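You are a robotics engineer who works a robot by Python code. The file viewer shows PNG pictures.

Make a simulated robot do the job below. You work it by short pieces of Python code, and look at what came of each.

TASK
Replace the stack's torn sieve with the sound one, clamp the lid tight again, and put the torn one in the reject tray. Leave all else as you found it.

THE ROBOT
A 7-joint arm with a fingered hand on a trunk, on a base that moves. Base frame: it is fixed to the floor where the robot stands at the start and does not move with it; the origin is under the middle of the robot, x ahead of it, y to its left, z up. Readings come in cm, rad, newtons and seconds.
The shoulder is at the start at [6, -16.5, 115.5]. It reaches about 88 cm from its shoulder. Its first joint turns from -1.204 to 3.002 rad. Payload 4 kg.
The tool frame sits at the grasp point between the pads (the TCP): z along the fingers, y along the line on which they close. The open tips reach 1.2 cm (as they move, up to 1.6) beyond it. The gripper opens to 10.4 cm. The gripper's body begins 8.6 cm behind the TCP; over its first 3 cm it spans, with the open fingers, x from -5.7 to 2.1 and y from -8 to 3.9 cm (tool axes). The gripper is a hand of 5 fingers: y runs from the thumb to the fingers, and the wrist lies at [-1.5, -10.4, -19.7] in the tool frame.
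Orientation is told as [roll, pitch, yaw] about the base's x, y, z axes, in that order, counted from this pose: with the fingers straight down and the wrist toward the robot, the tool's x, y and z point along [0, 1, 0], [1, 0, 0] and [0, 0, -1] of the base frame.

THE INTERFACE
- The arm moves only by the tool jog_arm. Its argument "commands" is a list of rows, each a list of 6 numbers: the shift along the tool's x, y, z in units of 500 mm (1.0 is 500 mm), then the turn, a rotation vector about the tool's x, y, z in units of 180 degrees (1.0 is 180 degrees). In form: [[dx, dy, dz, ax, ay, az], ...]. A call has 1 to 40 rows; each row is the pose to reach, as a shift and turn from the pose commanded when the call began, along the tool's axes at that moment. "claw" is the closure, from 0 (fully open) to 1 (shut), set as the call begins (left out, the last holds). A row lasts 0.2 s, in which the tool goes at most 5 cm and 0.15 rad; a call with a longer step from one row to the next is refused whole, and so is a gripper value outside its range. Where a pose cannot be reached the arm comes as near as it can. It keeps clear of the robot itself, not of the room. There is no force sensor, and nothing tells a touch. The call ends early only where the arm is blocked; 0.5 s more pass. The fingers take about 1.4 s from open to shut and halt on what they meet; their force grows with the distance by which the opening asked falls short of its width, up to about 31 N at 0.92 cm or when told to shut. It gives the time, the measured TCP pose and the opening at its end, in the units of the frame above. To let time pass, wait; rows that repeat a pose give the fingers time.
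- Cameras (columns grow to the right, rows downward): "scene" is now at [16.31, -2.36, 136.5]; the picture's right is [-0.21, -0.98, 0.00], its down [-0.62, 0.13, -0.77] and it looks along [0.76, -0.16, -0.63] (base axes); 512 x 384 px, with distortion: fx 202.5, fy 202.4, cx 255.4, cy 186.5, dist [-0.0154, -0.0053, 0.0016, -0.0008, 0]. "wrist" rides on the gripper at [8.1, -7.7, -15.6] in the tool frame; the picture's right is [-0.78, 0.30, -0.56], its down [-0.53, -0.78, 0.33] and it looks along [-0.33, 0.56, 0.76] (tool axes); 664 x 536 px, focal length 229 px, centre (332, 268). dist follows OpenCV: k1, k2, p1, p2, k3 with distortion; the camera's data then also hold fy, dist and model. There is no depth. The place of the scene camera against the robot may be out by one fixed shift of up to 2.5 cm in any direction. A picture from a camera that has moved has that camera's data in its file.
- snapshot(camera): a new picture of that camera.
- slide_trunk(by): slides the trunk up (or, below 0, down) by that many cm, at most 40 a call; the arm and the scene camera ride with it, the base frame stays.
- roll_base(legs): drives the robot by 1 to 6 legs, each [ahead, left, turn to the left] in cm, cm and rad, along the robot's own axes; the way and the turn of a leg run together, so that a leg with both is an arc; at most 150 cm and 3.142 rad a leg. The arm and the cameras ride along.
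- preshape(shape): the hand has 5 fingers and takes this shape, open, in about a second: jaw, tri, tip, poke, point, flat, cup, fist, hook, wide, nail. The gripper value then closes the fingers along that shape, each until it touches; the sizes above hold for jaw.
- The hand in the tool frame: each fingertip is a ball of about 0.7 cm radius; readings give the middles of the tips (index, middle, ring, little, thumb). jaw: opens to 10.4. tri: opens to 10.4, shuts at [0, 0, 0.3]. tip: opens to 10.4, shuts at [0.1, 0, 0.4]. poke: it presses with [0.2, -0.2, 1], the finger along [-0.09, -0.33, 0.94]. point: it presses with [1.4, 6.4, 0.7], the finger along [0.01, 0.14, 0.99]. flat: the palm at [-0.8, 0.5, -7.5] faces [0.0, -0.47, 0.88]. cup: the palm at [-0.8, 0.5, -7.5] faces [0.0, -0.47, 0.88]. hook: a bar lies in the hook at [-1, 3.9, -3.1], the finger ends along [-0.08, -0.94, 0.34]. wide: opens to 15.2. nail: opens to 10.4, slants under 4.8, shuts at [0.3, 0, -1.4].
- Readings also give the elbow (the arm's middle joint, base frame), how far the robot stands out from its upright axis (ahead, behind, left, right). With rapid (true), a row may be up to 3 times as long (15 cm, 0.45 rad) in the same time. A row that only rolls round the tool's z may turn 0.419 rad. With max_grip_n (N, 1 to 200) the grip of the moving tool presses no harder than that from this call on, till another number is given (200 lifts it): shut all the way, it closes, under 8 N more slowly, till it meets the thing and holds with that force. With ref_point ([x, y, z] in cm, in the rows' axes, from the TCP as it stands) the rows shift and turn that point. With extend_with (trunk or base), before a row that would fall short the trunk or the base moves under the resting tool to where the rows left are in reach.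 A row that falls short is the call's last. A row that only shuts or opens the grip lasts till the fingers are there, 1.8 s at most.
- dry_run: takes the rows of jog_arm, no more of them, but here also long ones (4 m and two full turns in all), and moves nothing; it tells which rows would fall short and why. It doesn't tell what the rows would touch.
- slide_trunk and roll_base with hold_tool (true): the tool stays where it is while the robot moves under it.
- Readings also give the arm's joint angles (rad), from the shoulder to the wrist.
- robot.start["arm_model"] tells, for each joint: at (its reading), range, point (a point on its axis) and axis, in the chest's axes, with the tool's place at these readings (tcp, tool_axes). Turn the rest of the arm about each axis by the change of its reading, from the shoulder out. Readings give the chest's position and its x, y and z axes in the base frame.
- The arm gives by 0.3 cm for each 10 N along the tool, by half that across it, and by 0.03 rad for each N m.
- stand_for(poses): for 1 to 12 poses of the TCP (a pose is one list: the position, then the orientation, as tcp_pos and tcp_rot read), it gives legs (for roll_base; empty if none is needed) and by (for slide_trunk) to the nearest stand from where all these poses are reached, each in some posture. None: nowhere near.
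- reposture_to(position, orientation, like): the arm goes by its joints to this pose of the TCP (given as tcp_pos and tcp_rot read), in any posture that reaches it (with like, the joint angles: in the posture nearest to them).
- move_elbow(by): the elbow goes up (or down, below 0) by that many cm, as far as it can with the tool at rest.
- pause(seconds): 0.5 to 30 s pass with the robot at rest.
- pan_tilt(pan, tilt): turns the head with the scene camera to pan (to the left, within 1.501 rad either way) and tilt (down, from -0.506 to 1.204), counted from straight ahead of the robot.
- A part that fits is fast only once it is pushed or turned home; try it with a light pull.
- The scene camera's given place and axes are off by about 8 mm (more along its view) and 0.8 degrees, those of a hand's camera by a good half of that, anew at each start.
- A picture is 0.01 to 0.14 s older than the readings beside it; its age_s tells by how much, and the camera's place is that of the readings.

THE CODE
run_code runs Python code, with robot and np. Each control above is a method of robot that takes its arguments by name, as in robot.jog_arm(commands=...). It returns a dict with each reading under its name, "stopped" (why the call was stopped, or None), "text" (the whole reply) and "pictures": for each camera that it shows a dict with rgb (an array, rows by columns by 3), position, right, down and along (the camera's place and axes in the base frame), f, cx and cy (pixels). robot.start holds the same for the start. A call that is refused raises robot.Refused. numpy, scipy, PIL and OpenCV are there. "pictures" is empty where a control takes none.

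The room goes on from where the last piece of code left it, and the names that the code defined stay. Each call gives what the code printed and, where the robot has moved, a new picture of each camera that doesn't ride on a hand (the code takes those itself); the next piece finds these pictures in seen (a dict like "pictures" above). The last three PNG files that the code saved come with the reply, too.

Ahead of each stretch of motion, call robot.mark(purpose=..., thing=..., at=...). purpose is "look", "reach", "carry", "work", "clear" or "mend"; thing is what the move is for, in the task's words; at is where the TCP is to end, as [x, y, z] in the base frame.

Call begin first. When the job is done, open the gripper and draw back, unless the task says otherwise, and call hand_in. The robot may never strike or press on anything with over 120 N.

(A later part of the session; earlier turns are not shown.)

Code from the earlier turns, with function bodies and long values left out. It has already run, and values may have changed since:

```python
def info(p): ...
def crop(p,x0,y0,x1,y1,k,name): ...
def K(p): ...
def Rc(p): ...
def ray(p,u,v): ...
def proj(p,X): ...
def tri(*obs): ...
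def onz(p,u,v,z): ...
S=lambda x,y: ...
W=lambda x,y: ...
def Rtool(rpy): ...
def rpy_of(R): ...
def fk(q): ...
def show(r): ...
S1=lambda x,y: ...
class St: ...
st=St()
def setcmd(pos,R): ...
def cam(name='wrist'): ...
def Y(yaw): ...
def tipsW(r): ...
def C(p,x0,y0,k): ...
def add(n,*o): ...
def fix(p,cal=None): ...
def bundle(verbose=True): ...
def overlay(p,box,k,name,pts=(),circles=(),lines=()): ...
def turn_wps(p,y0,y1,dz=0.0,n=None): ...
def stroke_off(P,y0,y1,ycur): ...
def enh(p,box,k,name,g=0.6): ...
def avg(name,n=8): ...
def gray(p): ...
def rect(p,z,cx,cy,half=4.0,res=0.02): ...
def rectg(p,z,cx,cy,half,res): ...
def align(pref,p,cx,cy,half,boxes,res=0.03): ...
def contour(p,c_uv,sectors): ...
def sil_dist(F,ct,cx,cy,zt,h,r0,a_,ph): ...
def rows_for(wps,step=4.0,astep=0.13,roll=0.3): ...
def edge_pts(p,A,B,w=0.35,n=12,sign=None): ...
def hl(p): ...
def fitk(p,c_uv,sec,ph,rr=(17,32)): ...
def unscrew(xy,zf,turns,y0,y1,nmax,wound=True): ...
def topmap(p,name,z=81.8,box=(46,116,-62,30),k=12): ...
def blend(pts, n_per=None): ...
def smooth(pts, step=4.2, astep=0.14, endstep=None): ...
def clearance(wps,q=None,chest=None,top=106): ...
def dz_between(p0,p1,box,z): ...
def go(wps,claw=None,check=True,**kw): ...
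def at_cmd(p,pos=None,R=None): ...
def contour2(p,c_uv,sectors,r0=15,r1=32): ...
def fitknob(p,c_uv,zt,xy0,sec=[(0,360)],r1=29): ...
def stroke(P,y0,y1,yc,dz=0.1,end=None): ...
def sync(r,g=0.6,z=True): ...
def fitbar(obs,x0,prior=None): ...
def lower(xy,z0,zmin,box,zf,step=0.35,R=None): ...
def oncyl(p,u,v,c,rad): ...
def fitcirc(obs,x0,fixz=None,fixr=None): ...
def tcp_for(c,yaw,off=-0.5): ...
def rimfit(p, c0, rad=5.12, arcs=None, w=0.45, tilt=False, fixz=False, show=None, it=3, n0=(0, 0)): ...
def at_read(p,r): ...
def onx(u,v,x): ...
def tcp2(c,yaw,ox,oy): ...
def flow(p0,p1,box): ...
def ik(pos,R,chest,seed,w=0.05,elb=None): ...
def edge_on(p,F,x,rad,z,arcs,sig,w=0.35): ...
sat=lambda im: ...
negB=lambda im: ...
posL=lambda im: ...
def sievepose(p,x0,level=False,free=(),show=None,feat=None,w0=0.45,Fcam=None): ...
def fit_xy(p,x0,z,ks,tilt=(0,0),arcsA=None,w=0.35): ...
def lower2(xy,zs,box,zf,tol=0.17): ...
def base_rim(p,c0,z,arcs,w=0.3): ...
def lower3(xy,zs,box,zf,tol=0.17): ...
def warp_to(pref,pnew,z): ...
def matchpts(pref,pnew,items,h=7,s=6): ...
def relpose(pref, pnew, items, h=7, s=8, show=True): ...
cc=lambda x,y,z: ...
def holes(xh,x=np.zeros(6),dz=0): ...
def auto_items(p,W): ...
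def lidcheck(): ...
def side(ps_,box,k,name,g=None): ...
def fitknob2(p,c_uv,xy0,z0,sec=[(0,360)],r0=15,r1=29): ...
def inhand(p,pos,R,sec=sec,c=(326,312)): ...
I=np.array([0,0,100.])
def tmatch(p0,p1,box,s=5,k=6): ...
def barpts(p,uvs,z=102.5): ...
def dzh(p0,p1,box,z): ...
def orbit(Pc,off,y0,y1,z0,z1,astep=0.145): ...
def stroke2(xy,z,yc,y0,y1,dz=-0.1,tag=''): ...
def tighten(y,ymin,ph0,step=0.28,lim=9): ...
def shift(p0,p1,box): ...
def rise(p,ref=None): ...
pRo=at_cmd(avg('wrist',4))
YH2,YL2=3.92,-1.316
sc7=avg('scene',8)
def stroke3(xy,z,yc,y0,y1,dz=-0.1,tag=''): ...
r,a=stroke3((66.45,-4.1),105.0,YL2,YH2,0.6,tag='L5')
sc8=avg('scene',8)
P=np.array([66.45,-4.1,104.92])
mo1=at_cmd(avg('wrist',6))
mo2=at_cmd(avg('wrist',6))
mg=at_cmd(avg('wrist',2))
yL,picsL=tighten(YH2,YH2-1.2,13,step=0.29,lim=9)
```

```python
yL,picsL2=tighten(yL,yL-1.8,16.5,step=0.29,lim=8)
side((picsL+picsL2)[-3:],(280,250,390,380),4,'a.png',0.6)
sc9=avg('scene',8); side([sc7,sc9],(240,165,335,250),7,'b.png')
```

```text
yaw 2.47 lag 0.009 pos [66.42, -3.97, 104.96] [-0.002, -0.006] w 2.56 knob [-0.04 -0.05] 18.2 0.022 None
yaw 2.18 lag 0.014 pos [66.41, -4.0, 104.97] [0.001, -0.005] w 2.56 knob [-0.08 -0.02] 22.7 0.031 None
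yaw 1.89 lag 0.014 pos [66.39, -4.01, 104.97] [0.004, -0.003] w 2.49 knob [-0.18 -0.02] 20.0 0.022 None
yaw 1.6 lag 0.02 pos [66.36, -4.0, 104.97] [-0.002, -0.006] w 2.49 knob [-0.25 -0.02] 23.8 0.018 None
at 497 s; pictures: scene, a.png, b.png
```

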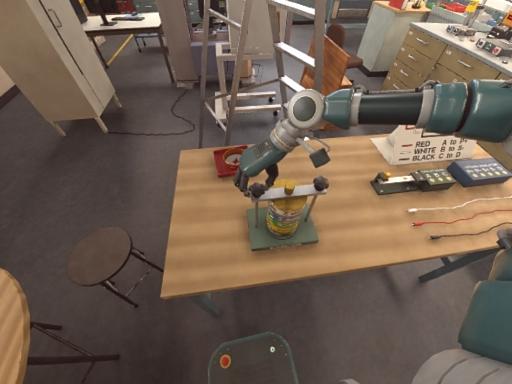

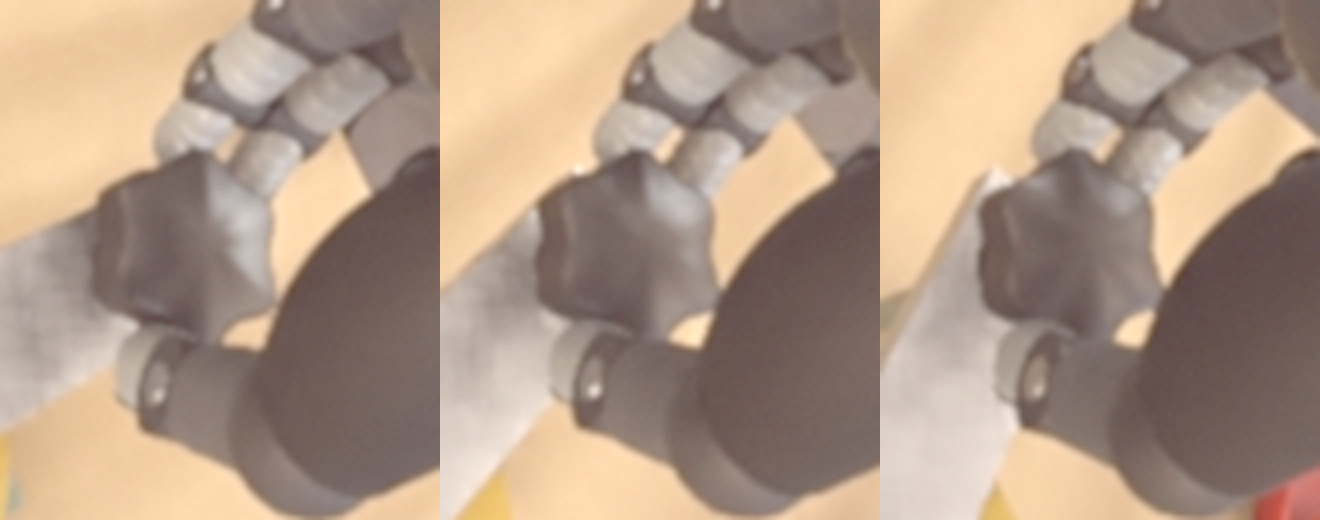

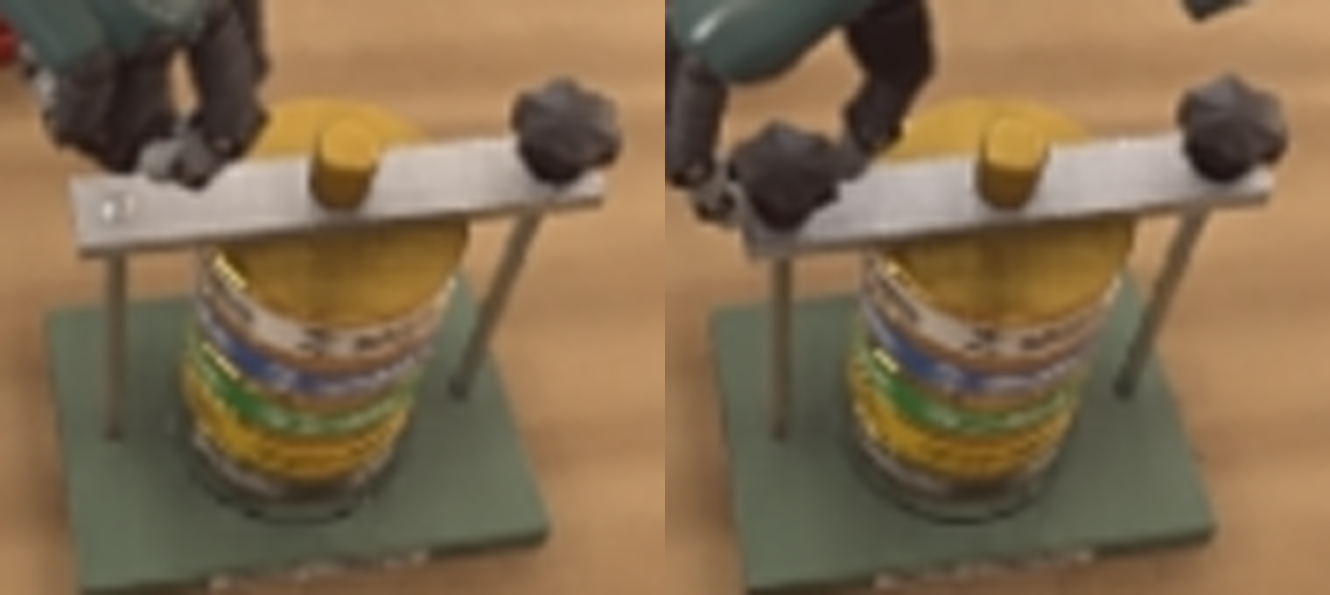

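```python
robot.mark(purpose='clear',thing='left clamp knob',at=[66.45,-4.1,108.3])
Q=st.p.copy()
r=go([(Q,None)]*4,claw=0.42,check=False); mL=at_cmd(avg('wrist',6))
print(fitknob(mL,(326,312),105.1,(66.45,-4.1),sec=[(-70,30),(70,270)]))
robot.mark(purpose='reach',thing='right clamp knob',at=[65.52,-21.0,104.92])
w=smooth([[*Q,yL],[66.45,-4.1,108.6,yL+0.05],[65.55,-21.0,108.6,2.65],[65.55,-21.0,104.92,2.7]],step=3.6)
r=go(w,astep=0.15); nR=at_cmd(avg('wrist',6))
print(fitknob(nR,(326,312),105.1,(65.5,-21),sec=[(-70,30),(70,270)]),fitknob(pRo,(326,312),105.1,(65.5,-21),sec=[(-70,30),(70,270)]))
side([mL,nR,pRo],(270,250,390,380),4,'a.png',0.6)
```

```text
t 498.6 tcp [66.3, -4.08, 104.94] [0.0, -0.004, 1.601] err [-0.15  0.02  0.02] w 5.92 q [1.881, 0.922, -2.079, 1.888, 2.22, -0.822, -0.977] elb [47.49, -37.31, 134.03]
(array([66.6 , -3.94]), np.float64(-0.5), np.float64(0.044))
t 501.1 tcp [65.2, -20.95, 105.07] [0.0, -0.003, 2.699] err [-0.35  0.05  0.15] w 5.92 q [1.768, 0.955, -1.969, 1.52, 2.225, -1.716, -2.183] elb [47.43, -37.86, 131.8]
(array([ 65.79, -20.94]), np.float64(-14.7), np.float64(0.032)) (array([ 65.69, -20.94]), np.float64(-15.3), np.float64(0.031))
at 501 s; pictures: scene, a.png
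```

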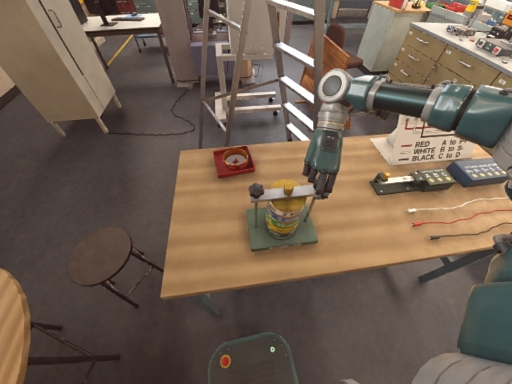

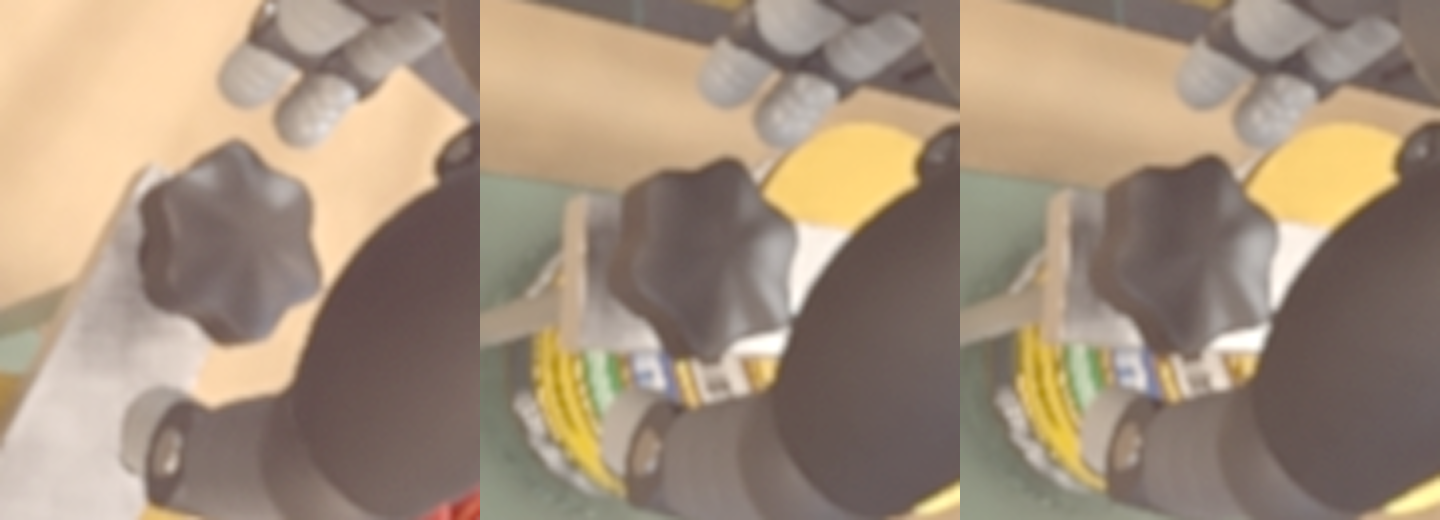

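```python
r=go([([65.65,-21.0,104.88],None)],check=False,quiet=True)
robot.mark(purpose='work',thing='right clamp knob',at=[65.65,-21.0,104.88])
r=go([(st.p.copy(),None)],claw=1.0,check=False); ng=at_cmd(avg('wrist',2)); print(inhand(ng,I,Y(0),sec=[(140,240)]))
def tighten2(y,ymin,step=0.3,phlim=25,laglim=0.021):
    P=st.p.copy(); pics=[]
    while y-step>=ymin-1e-6:
        y-=step
        r=go([(P,Y(y+step/2)),(P,Y(y))],roll=0.3,quiet=True,check=False); p=at_cmd(avg('wrist',2)); pics.append(p)
        o,ph,e=inhand(p,I,Y(0),sec=[(140,240)]); lag=(r['tcp_rot'][2]-y+np.pi)%(2*np.pi)-np.pi
        print('yaw',round(y,2),'lag',round(lag,3),'pos',r['tcp_pos'],r['tcp_rot'][:2],'w',r['grip_width'],'knob',o,ph,e,r['stopped'])
        if r['stopped'] or (phlim<ph<50 and e<0.035) or lag>laglim: break
    return y,pics
yR,picsR=tighten2(2.7,-0.3)
side(([ng]+picsR)[-3:],(280,250,390,380),4,'a.png',0.6)
sc10=avg('scene',8); side([sc9,sc10],(240,165,335,250),7,'b.png')
```

```text
t 504.4 tcp [65.55, -20.89, 104.98] [0.0, -0.001, 2.699] err [-0.1   0.11  0.1 ] w 2.83 q [1.766, 0.951, -1.967, 1.517, 2.225, -1.716, -2.185] elb [47.57, -37.88, 132.0]
(array([-0.08, -0.01]), np.float64(8.6), np.float64(0.034))
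yaw 2.4 lag 0.003 pos [65.36, -21.16, 104.89] [0.006, -0.003] w 2.47 knob [-0.2  -0.56] 53.3 0.055 None
yaw 2.1 lag 0.012 pos [65.41, -20.9, 104.94] [0.004, -0.005] w 2.5 knob [-0.14 -0.36] 8.5 0.094 None
yaw 1.8 lag 0.01 pos [65.74, -20.89, 104.8] [0.006, 0.002] w 2.57 knob [-0.1   0.02] 11.9 0.021 None
yaw 1.5 lag 0.006 pos [65.74, -20.9, 104.79] [-0.001, 0.002] w 2.57 knob [-0.13  0.05] 12.6 0.018 None
yaw 1.2 lag 0.013 pos [65.63, -20.98, 104.92] [0.004, 0.0] w 2.56 knob [-0.24  0.07] 17.7 0.018 None
yaw 0.9 lag 0.014 pos [65.38, -20.76, 104.84] [0.001, -0.004] w 2.56 knob [-0.32  0.07] 20.1 0.016 None
yaw 0.6 lag 0.017 pos [65.47, -20.79, 104.84] [0.005, -0.006] w 2.56 knob [-0.27  0.08] 21.8 0.02 None
yaw 0.3 lag 0.024 pos [65.52, -20.8, 104.82] [0.005, -0.001] w 2.58 knob [-0.25  0.08] 20.4 0.017 None
at 511 s; pictures: scene, a.png, b.png
```

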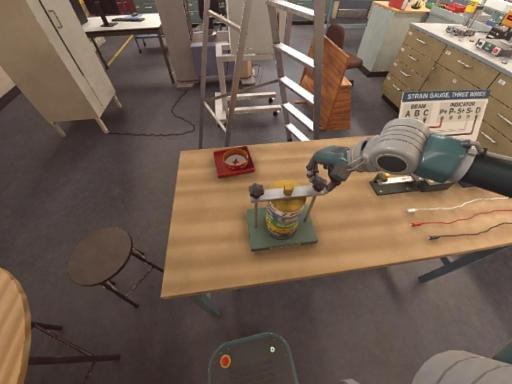

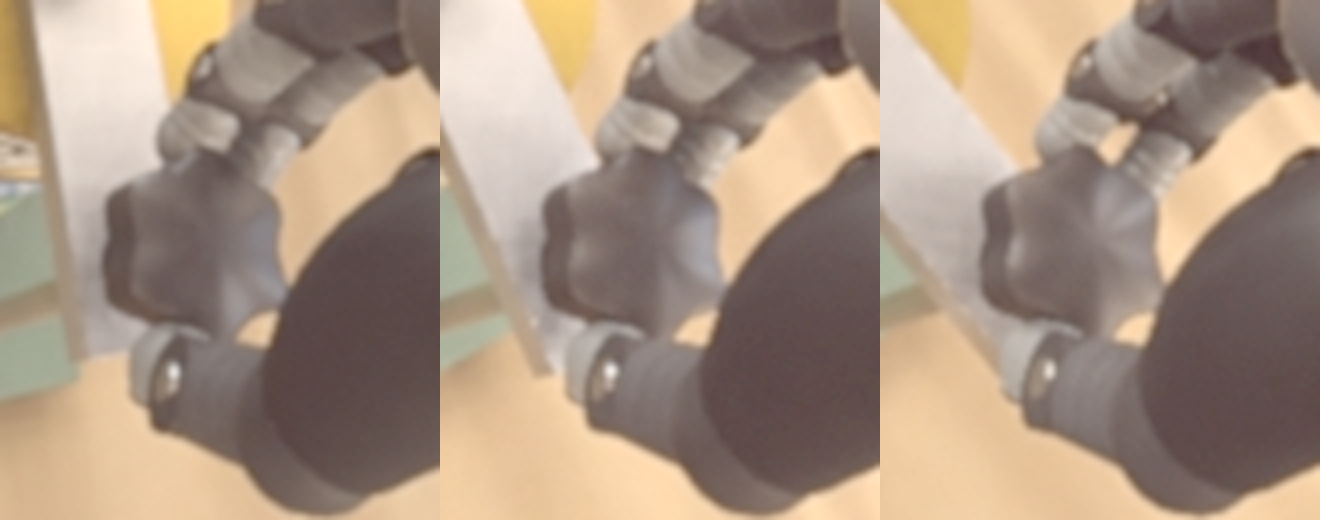

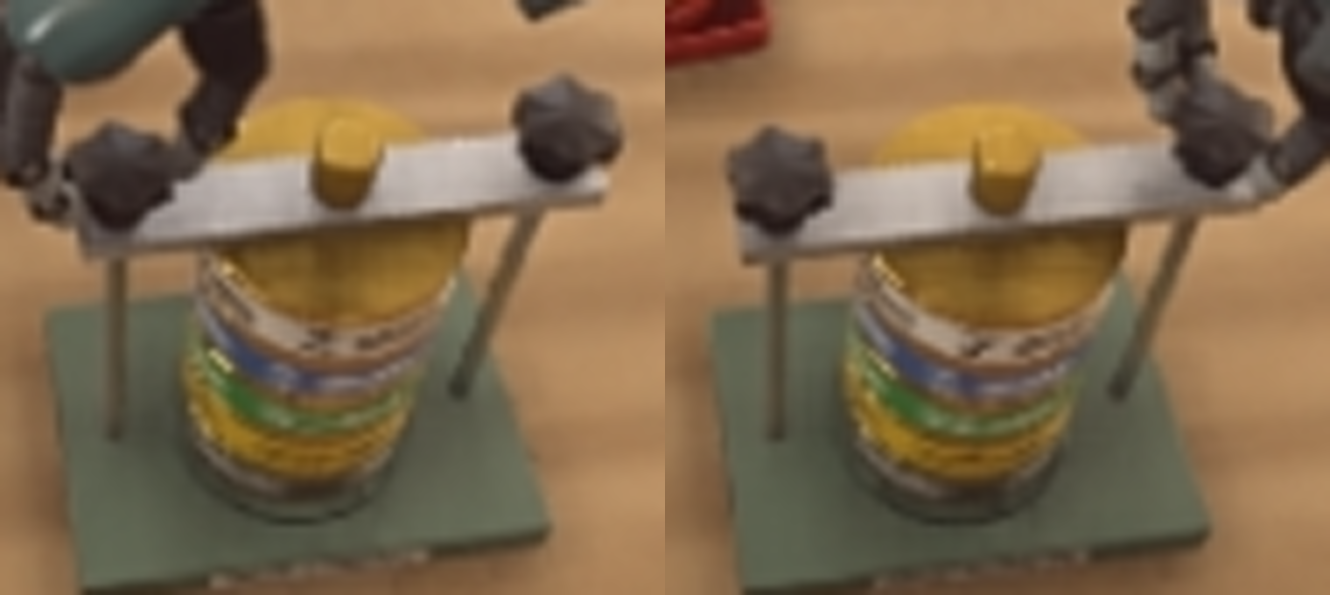

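```python
yR,picsR2=tighten2(yR,yR-0.8,step=0.25,phlim=26,laglim=0.032)
side((picsR+picsR2)[-3:],(280,250,390,380),4,'a.png',0.6)
print(st.r['fingertips'])
```

```text
yaw 0.05 lag 0.02 pos [65.63, -21.0, 104.81] [0.004, -0.002] w 2.52 knob [-0.15  0.05] 24.6 0.015 None
yaw -0.2 lag 0.022 pos [65.59, -21.08, 104.89] [0.005, -0.004] w 2.37 knob [-0.05  0.  ] 39.2 0.014 None
[[1.05, 2.01, 0.34], [-1.12, 2.0, 0.36], [-2.51, -0.44, -6.48], [-3.72, -0.54, -7.06], [-0.61, -2.39, 0.12]]
at 513 s; pictures: scene, a.png
```

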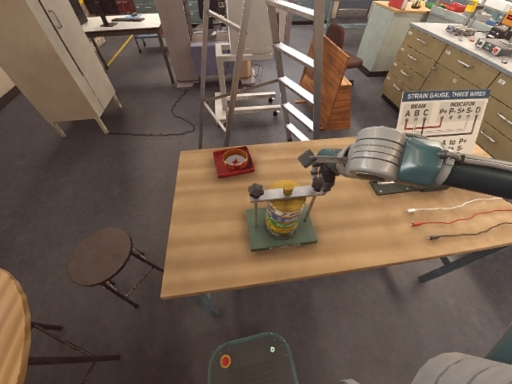

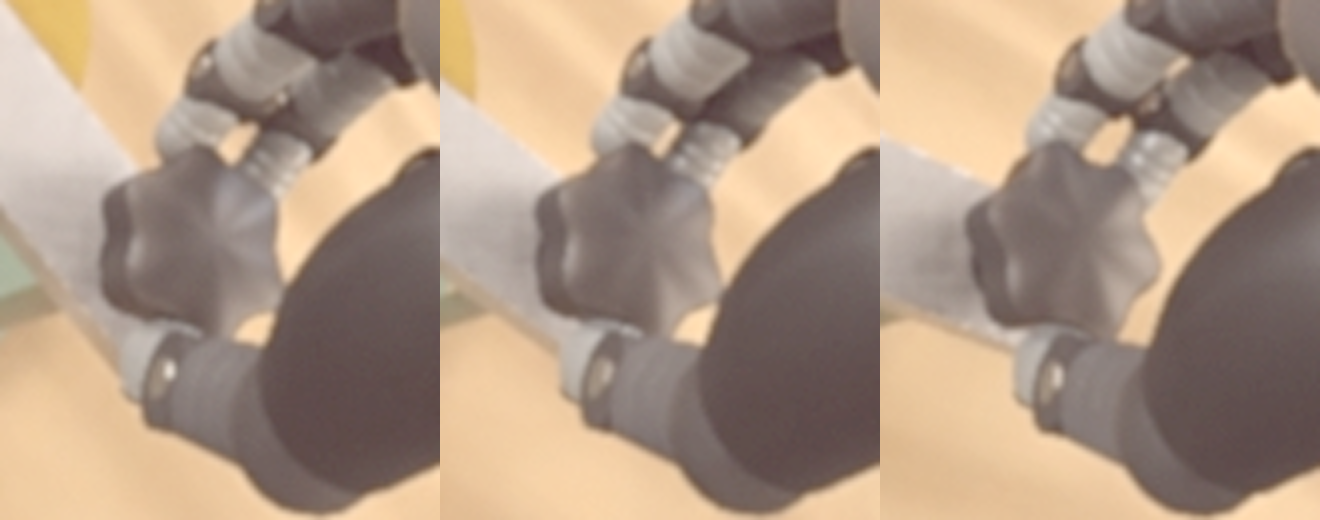

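```python
robot.mark(purpose='clear',thing='right clamp knob',at=[62,-34,113])
Q=st.p.copy()
w=smooth([[*Q,yR],[Q[0],Q[1],110,yR+0.1],[62,-34,113,0.6]])
r=go([(Q,None)]*4,claw=0.42,check=False); nR2=at_cmd(avg('wrist',6))
print(fitknob(nR2,(326,312),105.1,(65.5,-21),sec=[(-70,30),(70,270)]))
r=go(w,claw=0.0,astep=0.15)
fw=at_cmd(avg('wrist',8)); fs=avg('scene',10)
crop(fw,120,60,420,360,4,'a.png'); crop(fs,195,135,365,285,7,'b.png'); crop(fs,0,0,512,384,2.4,'c.png')
```

```text
t 514.7 tcp [65.54, -20.95, 104.97] [0.002, 0.0, -0.199] err [-0.11  0.05  0.09] w 6.08 q [1.782, 1.381, -1.944, 2.316, 0.853, -1.196, 1.312] elb [34.73, -44.6, 129.76]
(array([ 65.67, -21.13]), np.float64(30.3), np.float64(0.033))
t 516.4 tcp [62.04, -33.98, 112.96] [0.006, -0.005, 0.604] err [ 0.04  0.02 -0.04] w 9.77 q [1.965, 1.745, -1.772, 1.941, 1.831, -1.169, -0.419] elb [22.96, -45.19, 126.59]
at 520 s; pictures: scene, a.png, b.png, c.png
```

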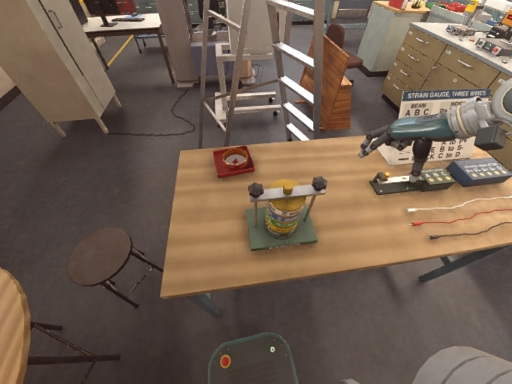

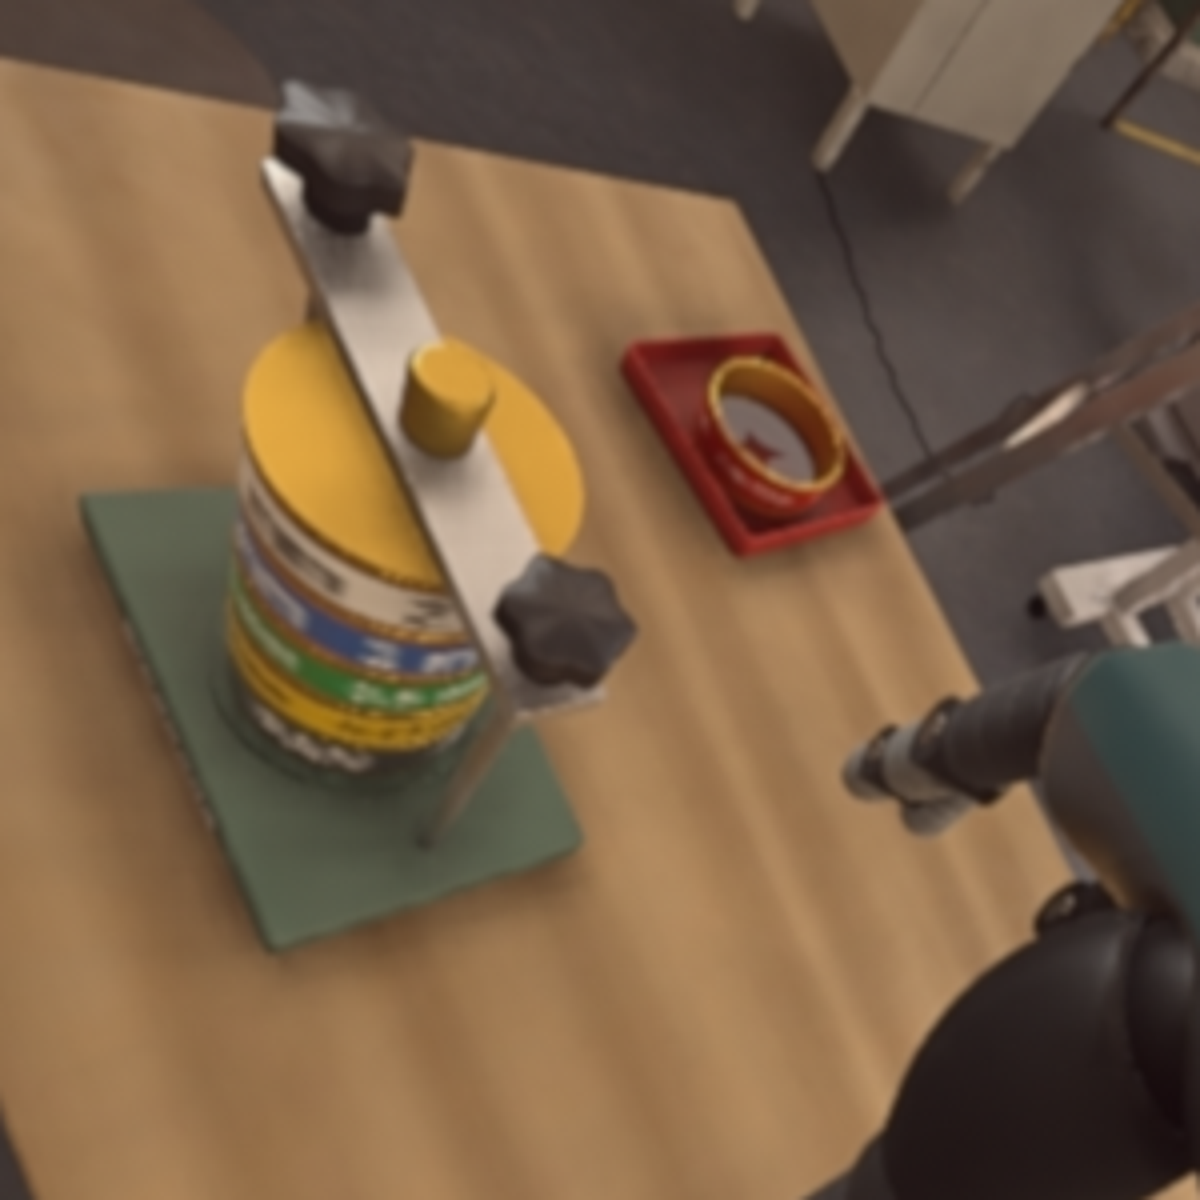

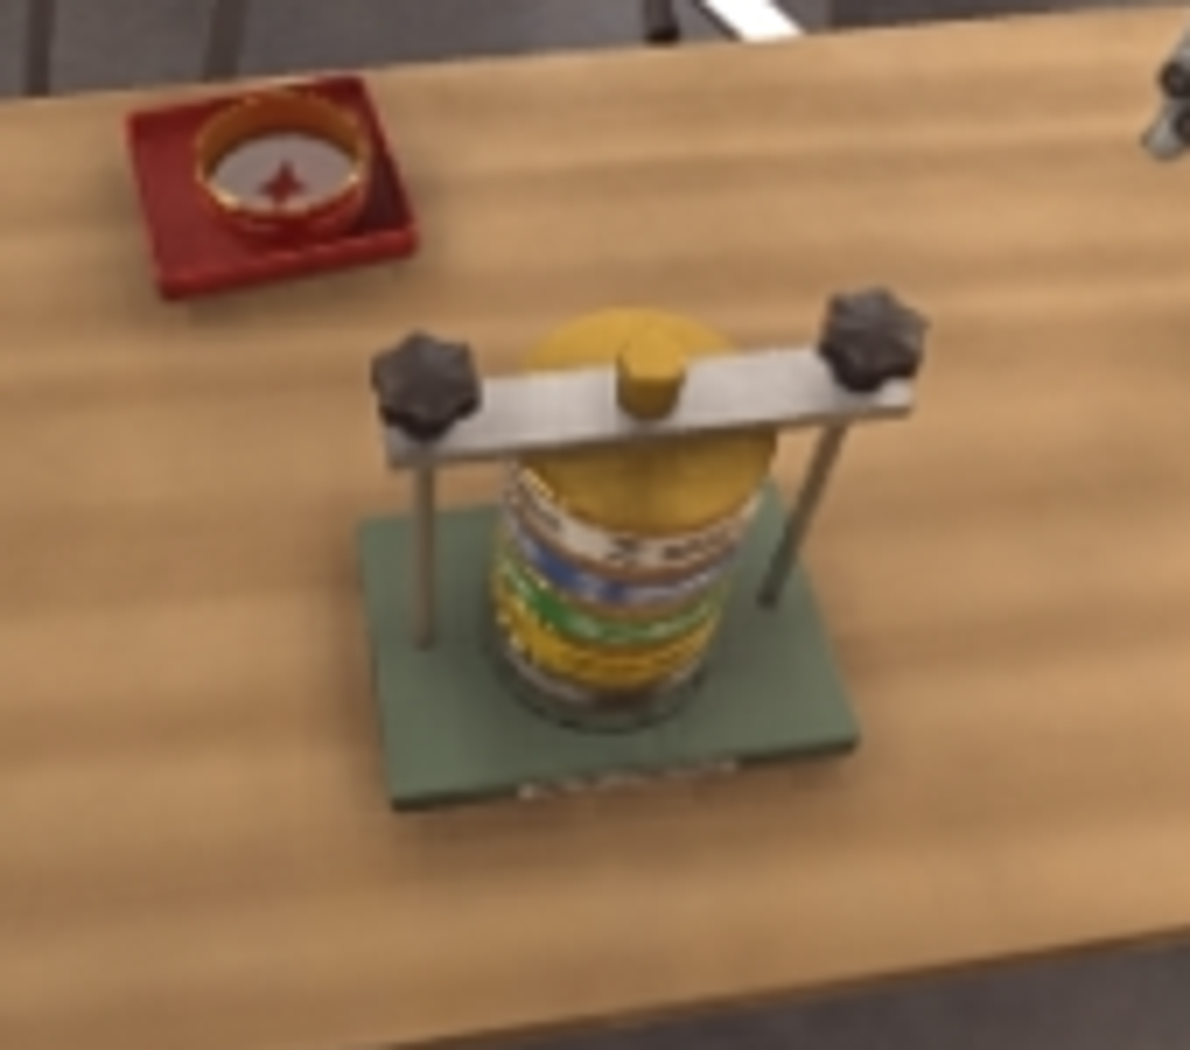

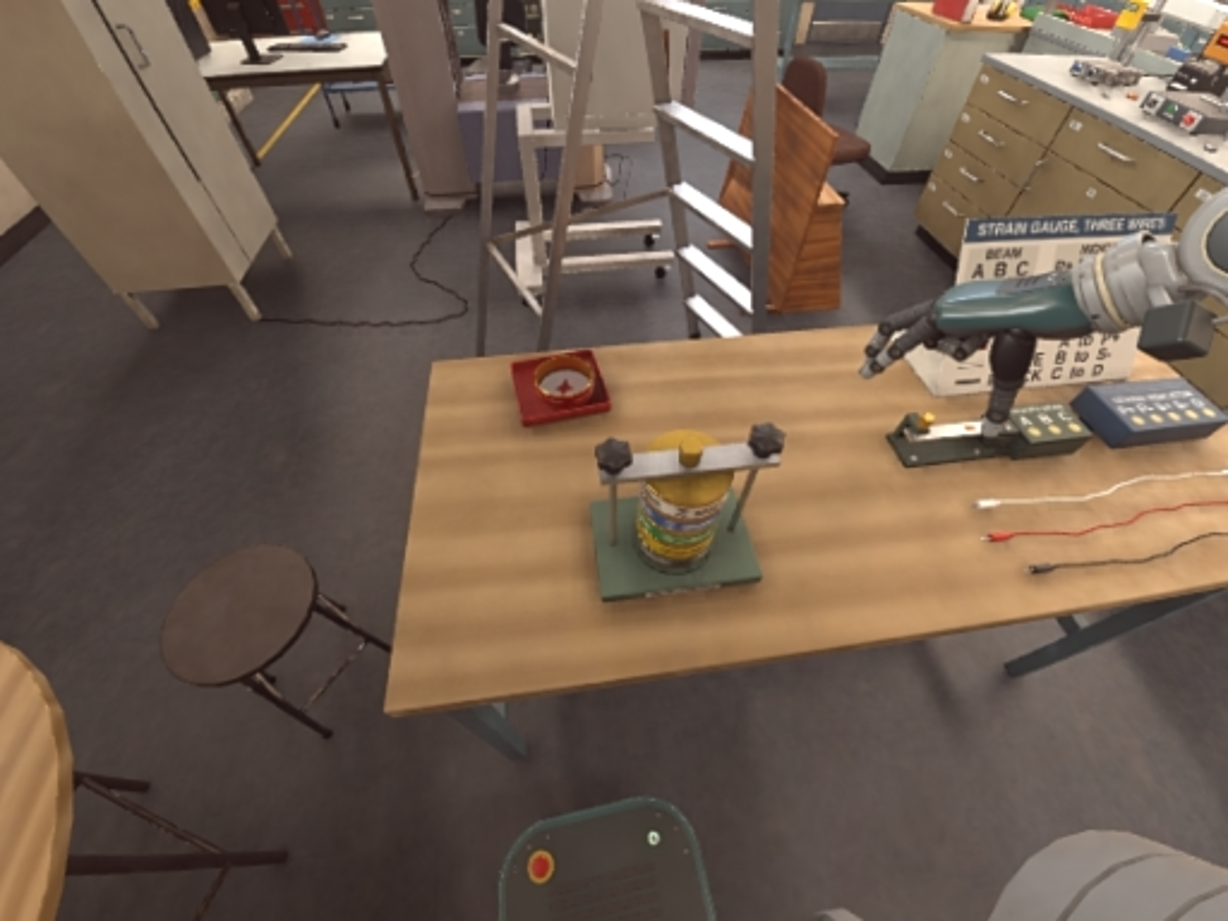

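```python
side([sc9,sc10,fs],(243,177,271,205),16,'a.png',0.6)
s0=robot.start['pictures']['scene']; crop(s0,0,0,512,384,2.4,'b.png')
print(shift(sc10,fs,(246,180,268,203)),shift(sc10,fs,(243,205,254,216)))
th=np.radians(-0.5+60*np.arange(6))
overlay(fw,(175,70,240,130),14,'c.png',pts=[[66.5+2.05*np.cos(a),-4.05+2.05*np.sin(a),105.0] for a in th])
```

```text
[-0.61 -0.61] [-0.41 -0.32]
at 520 s; pictures: a.png, b.png, c.png
```

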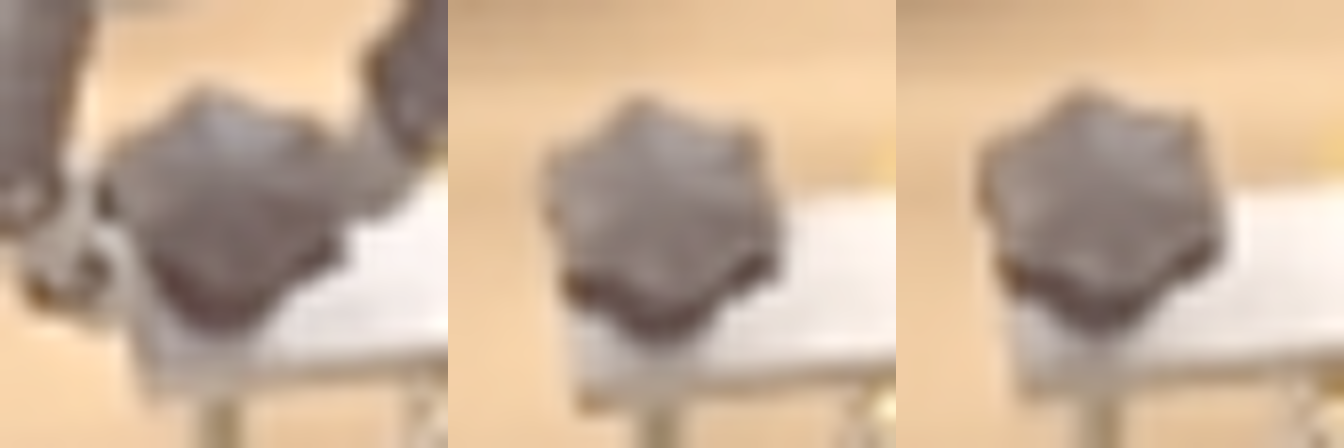

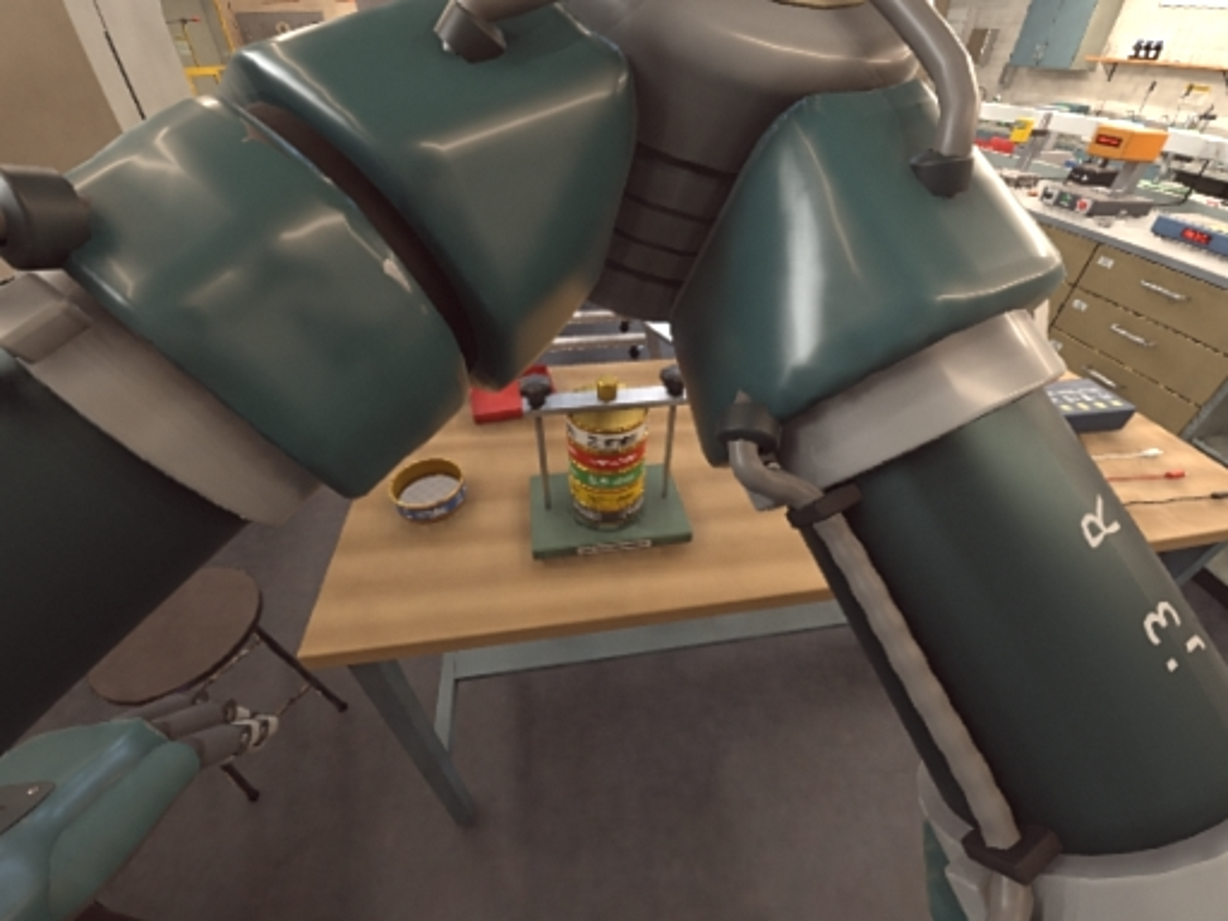

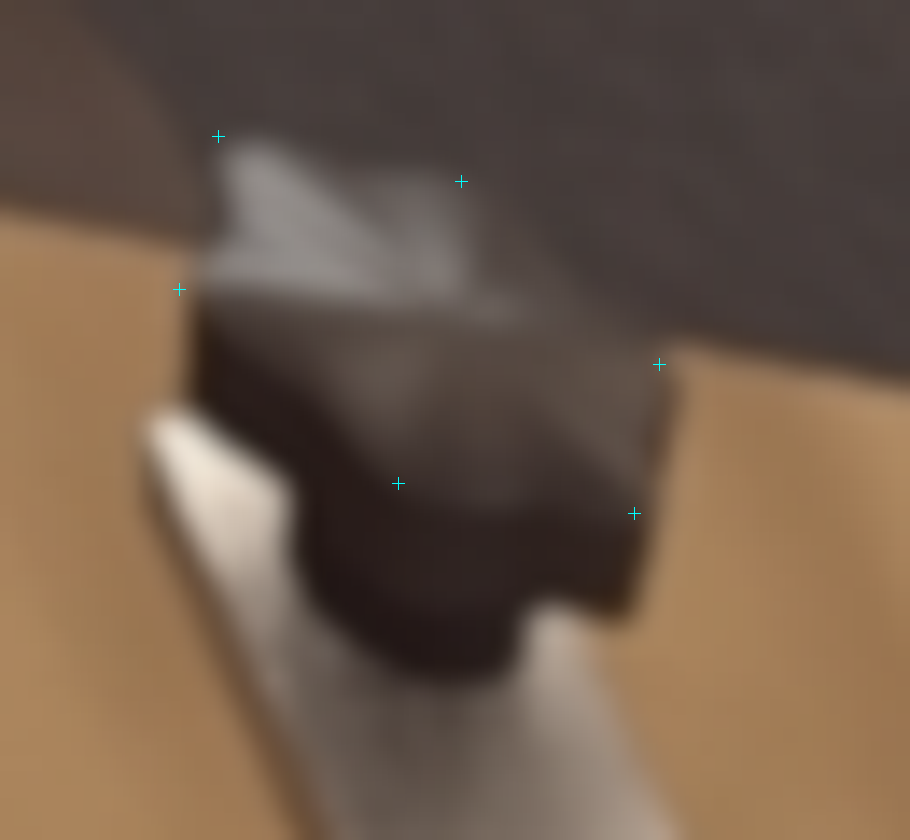

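Request:
hand_in()

```text
Handed in.
```

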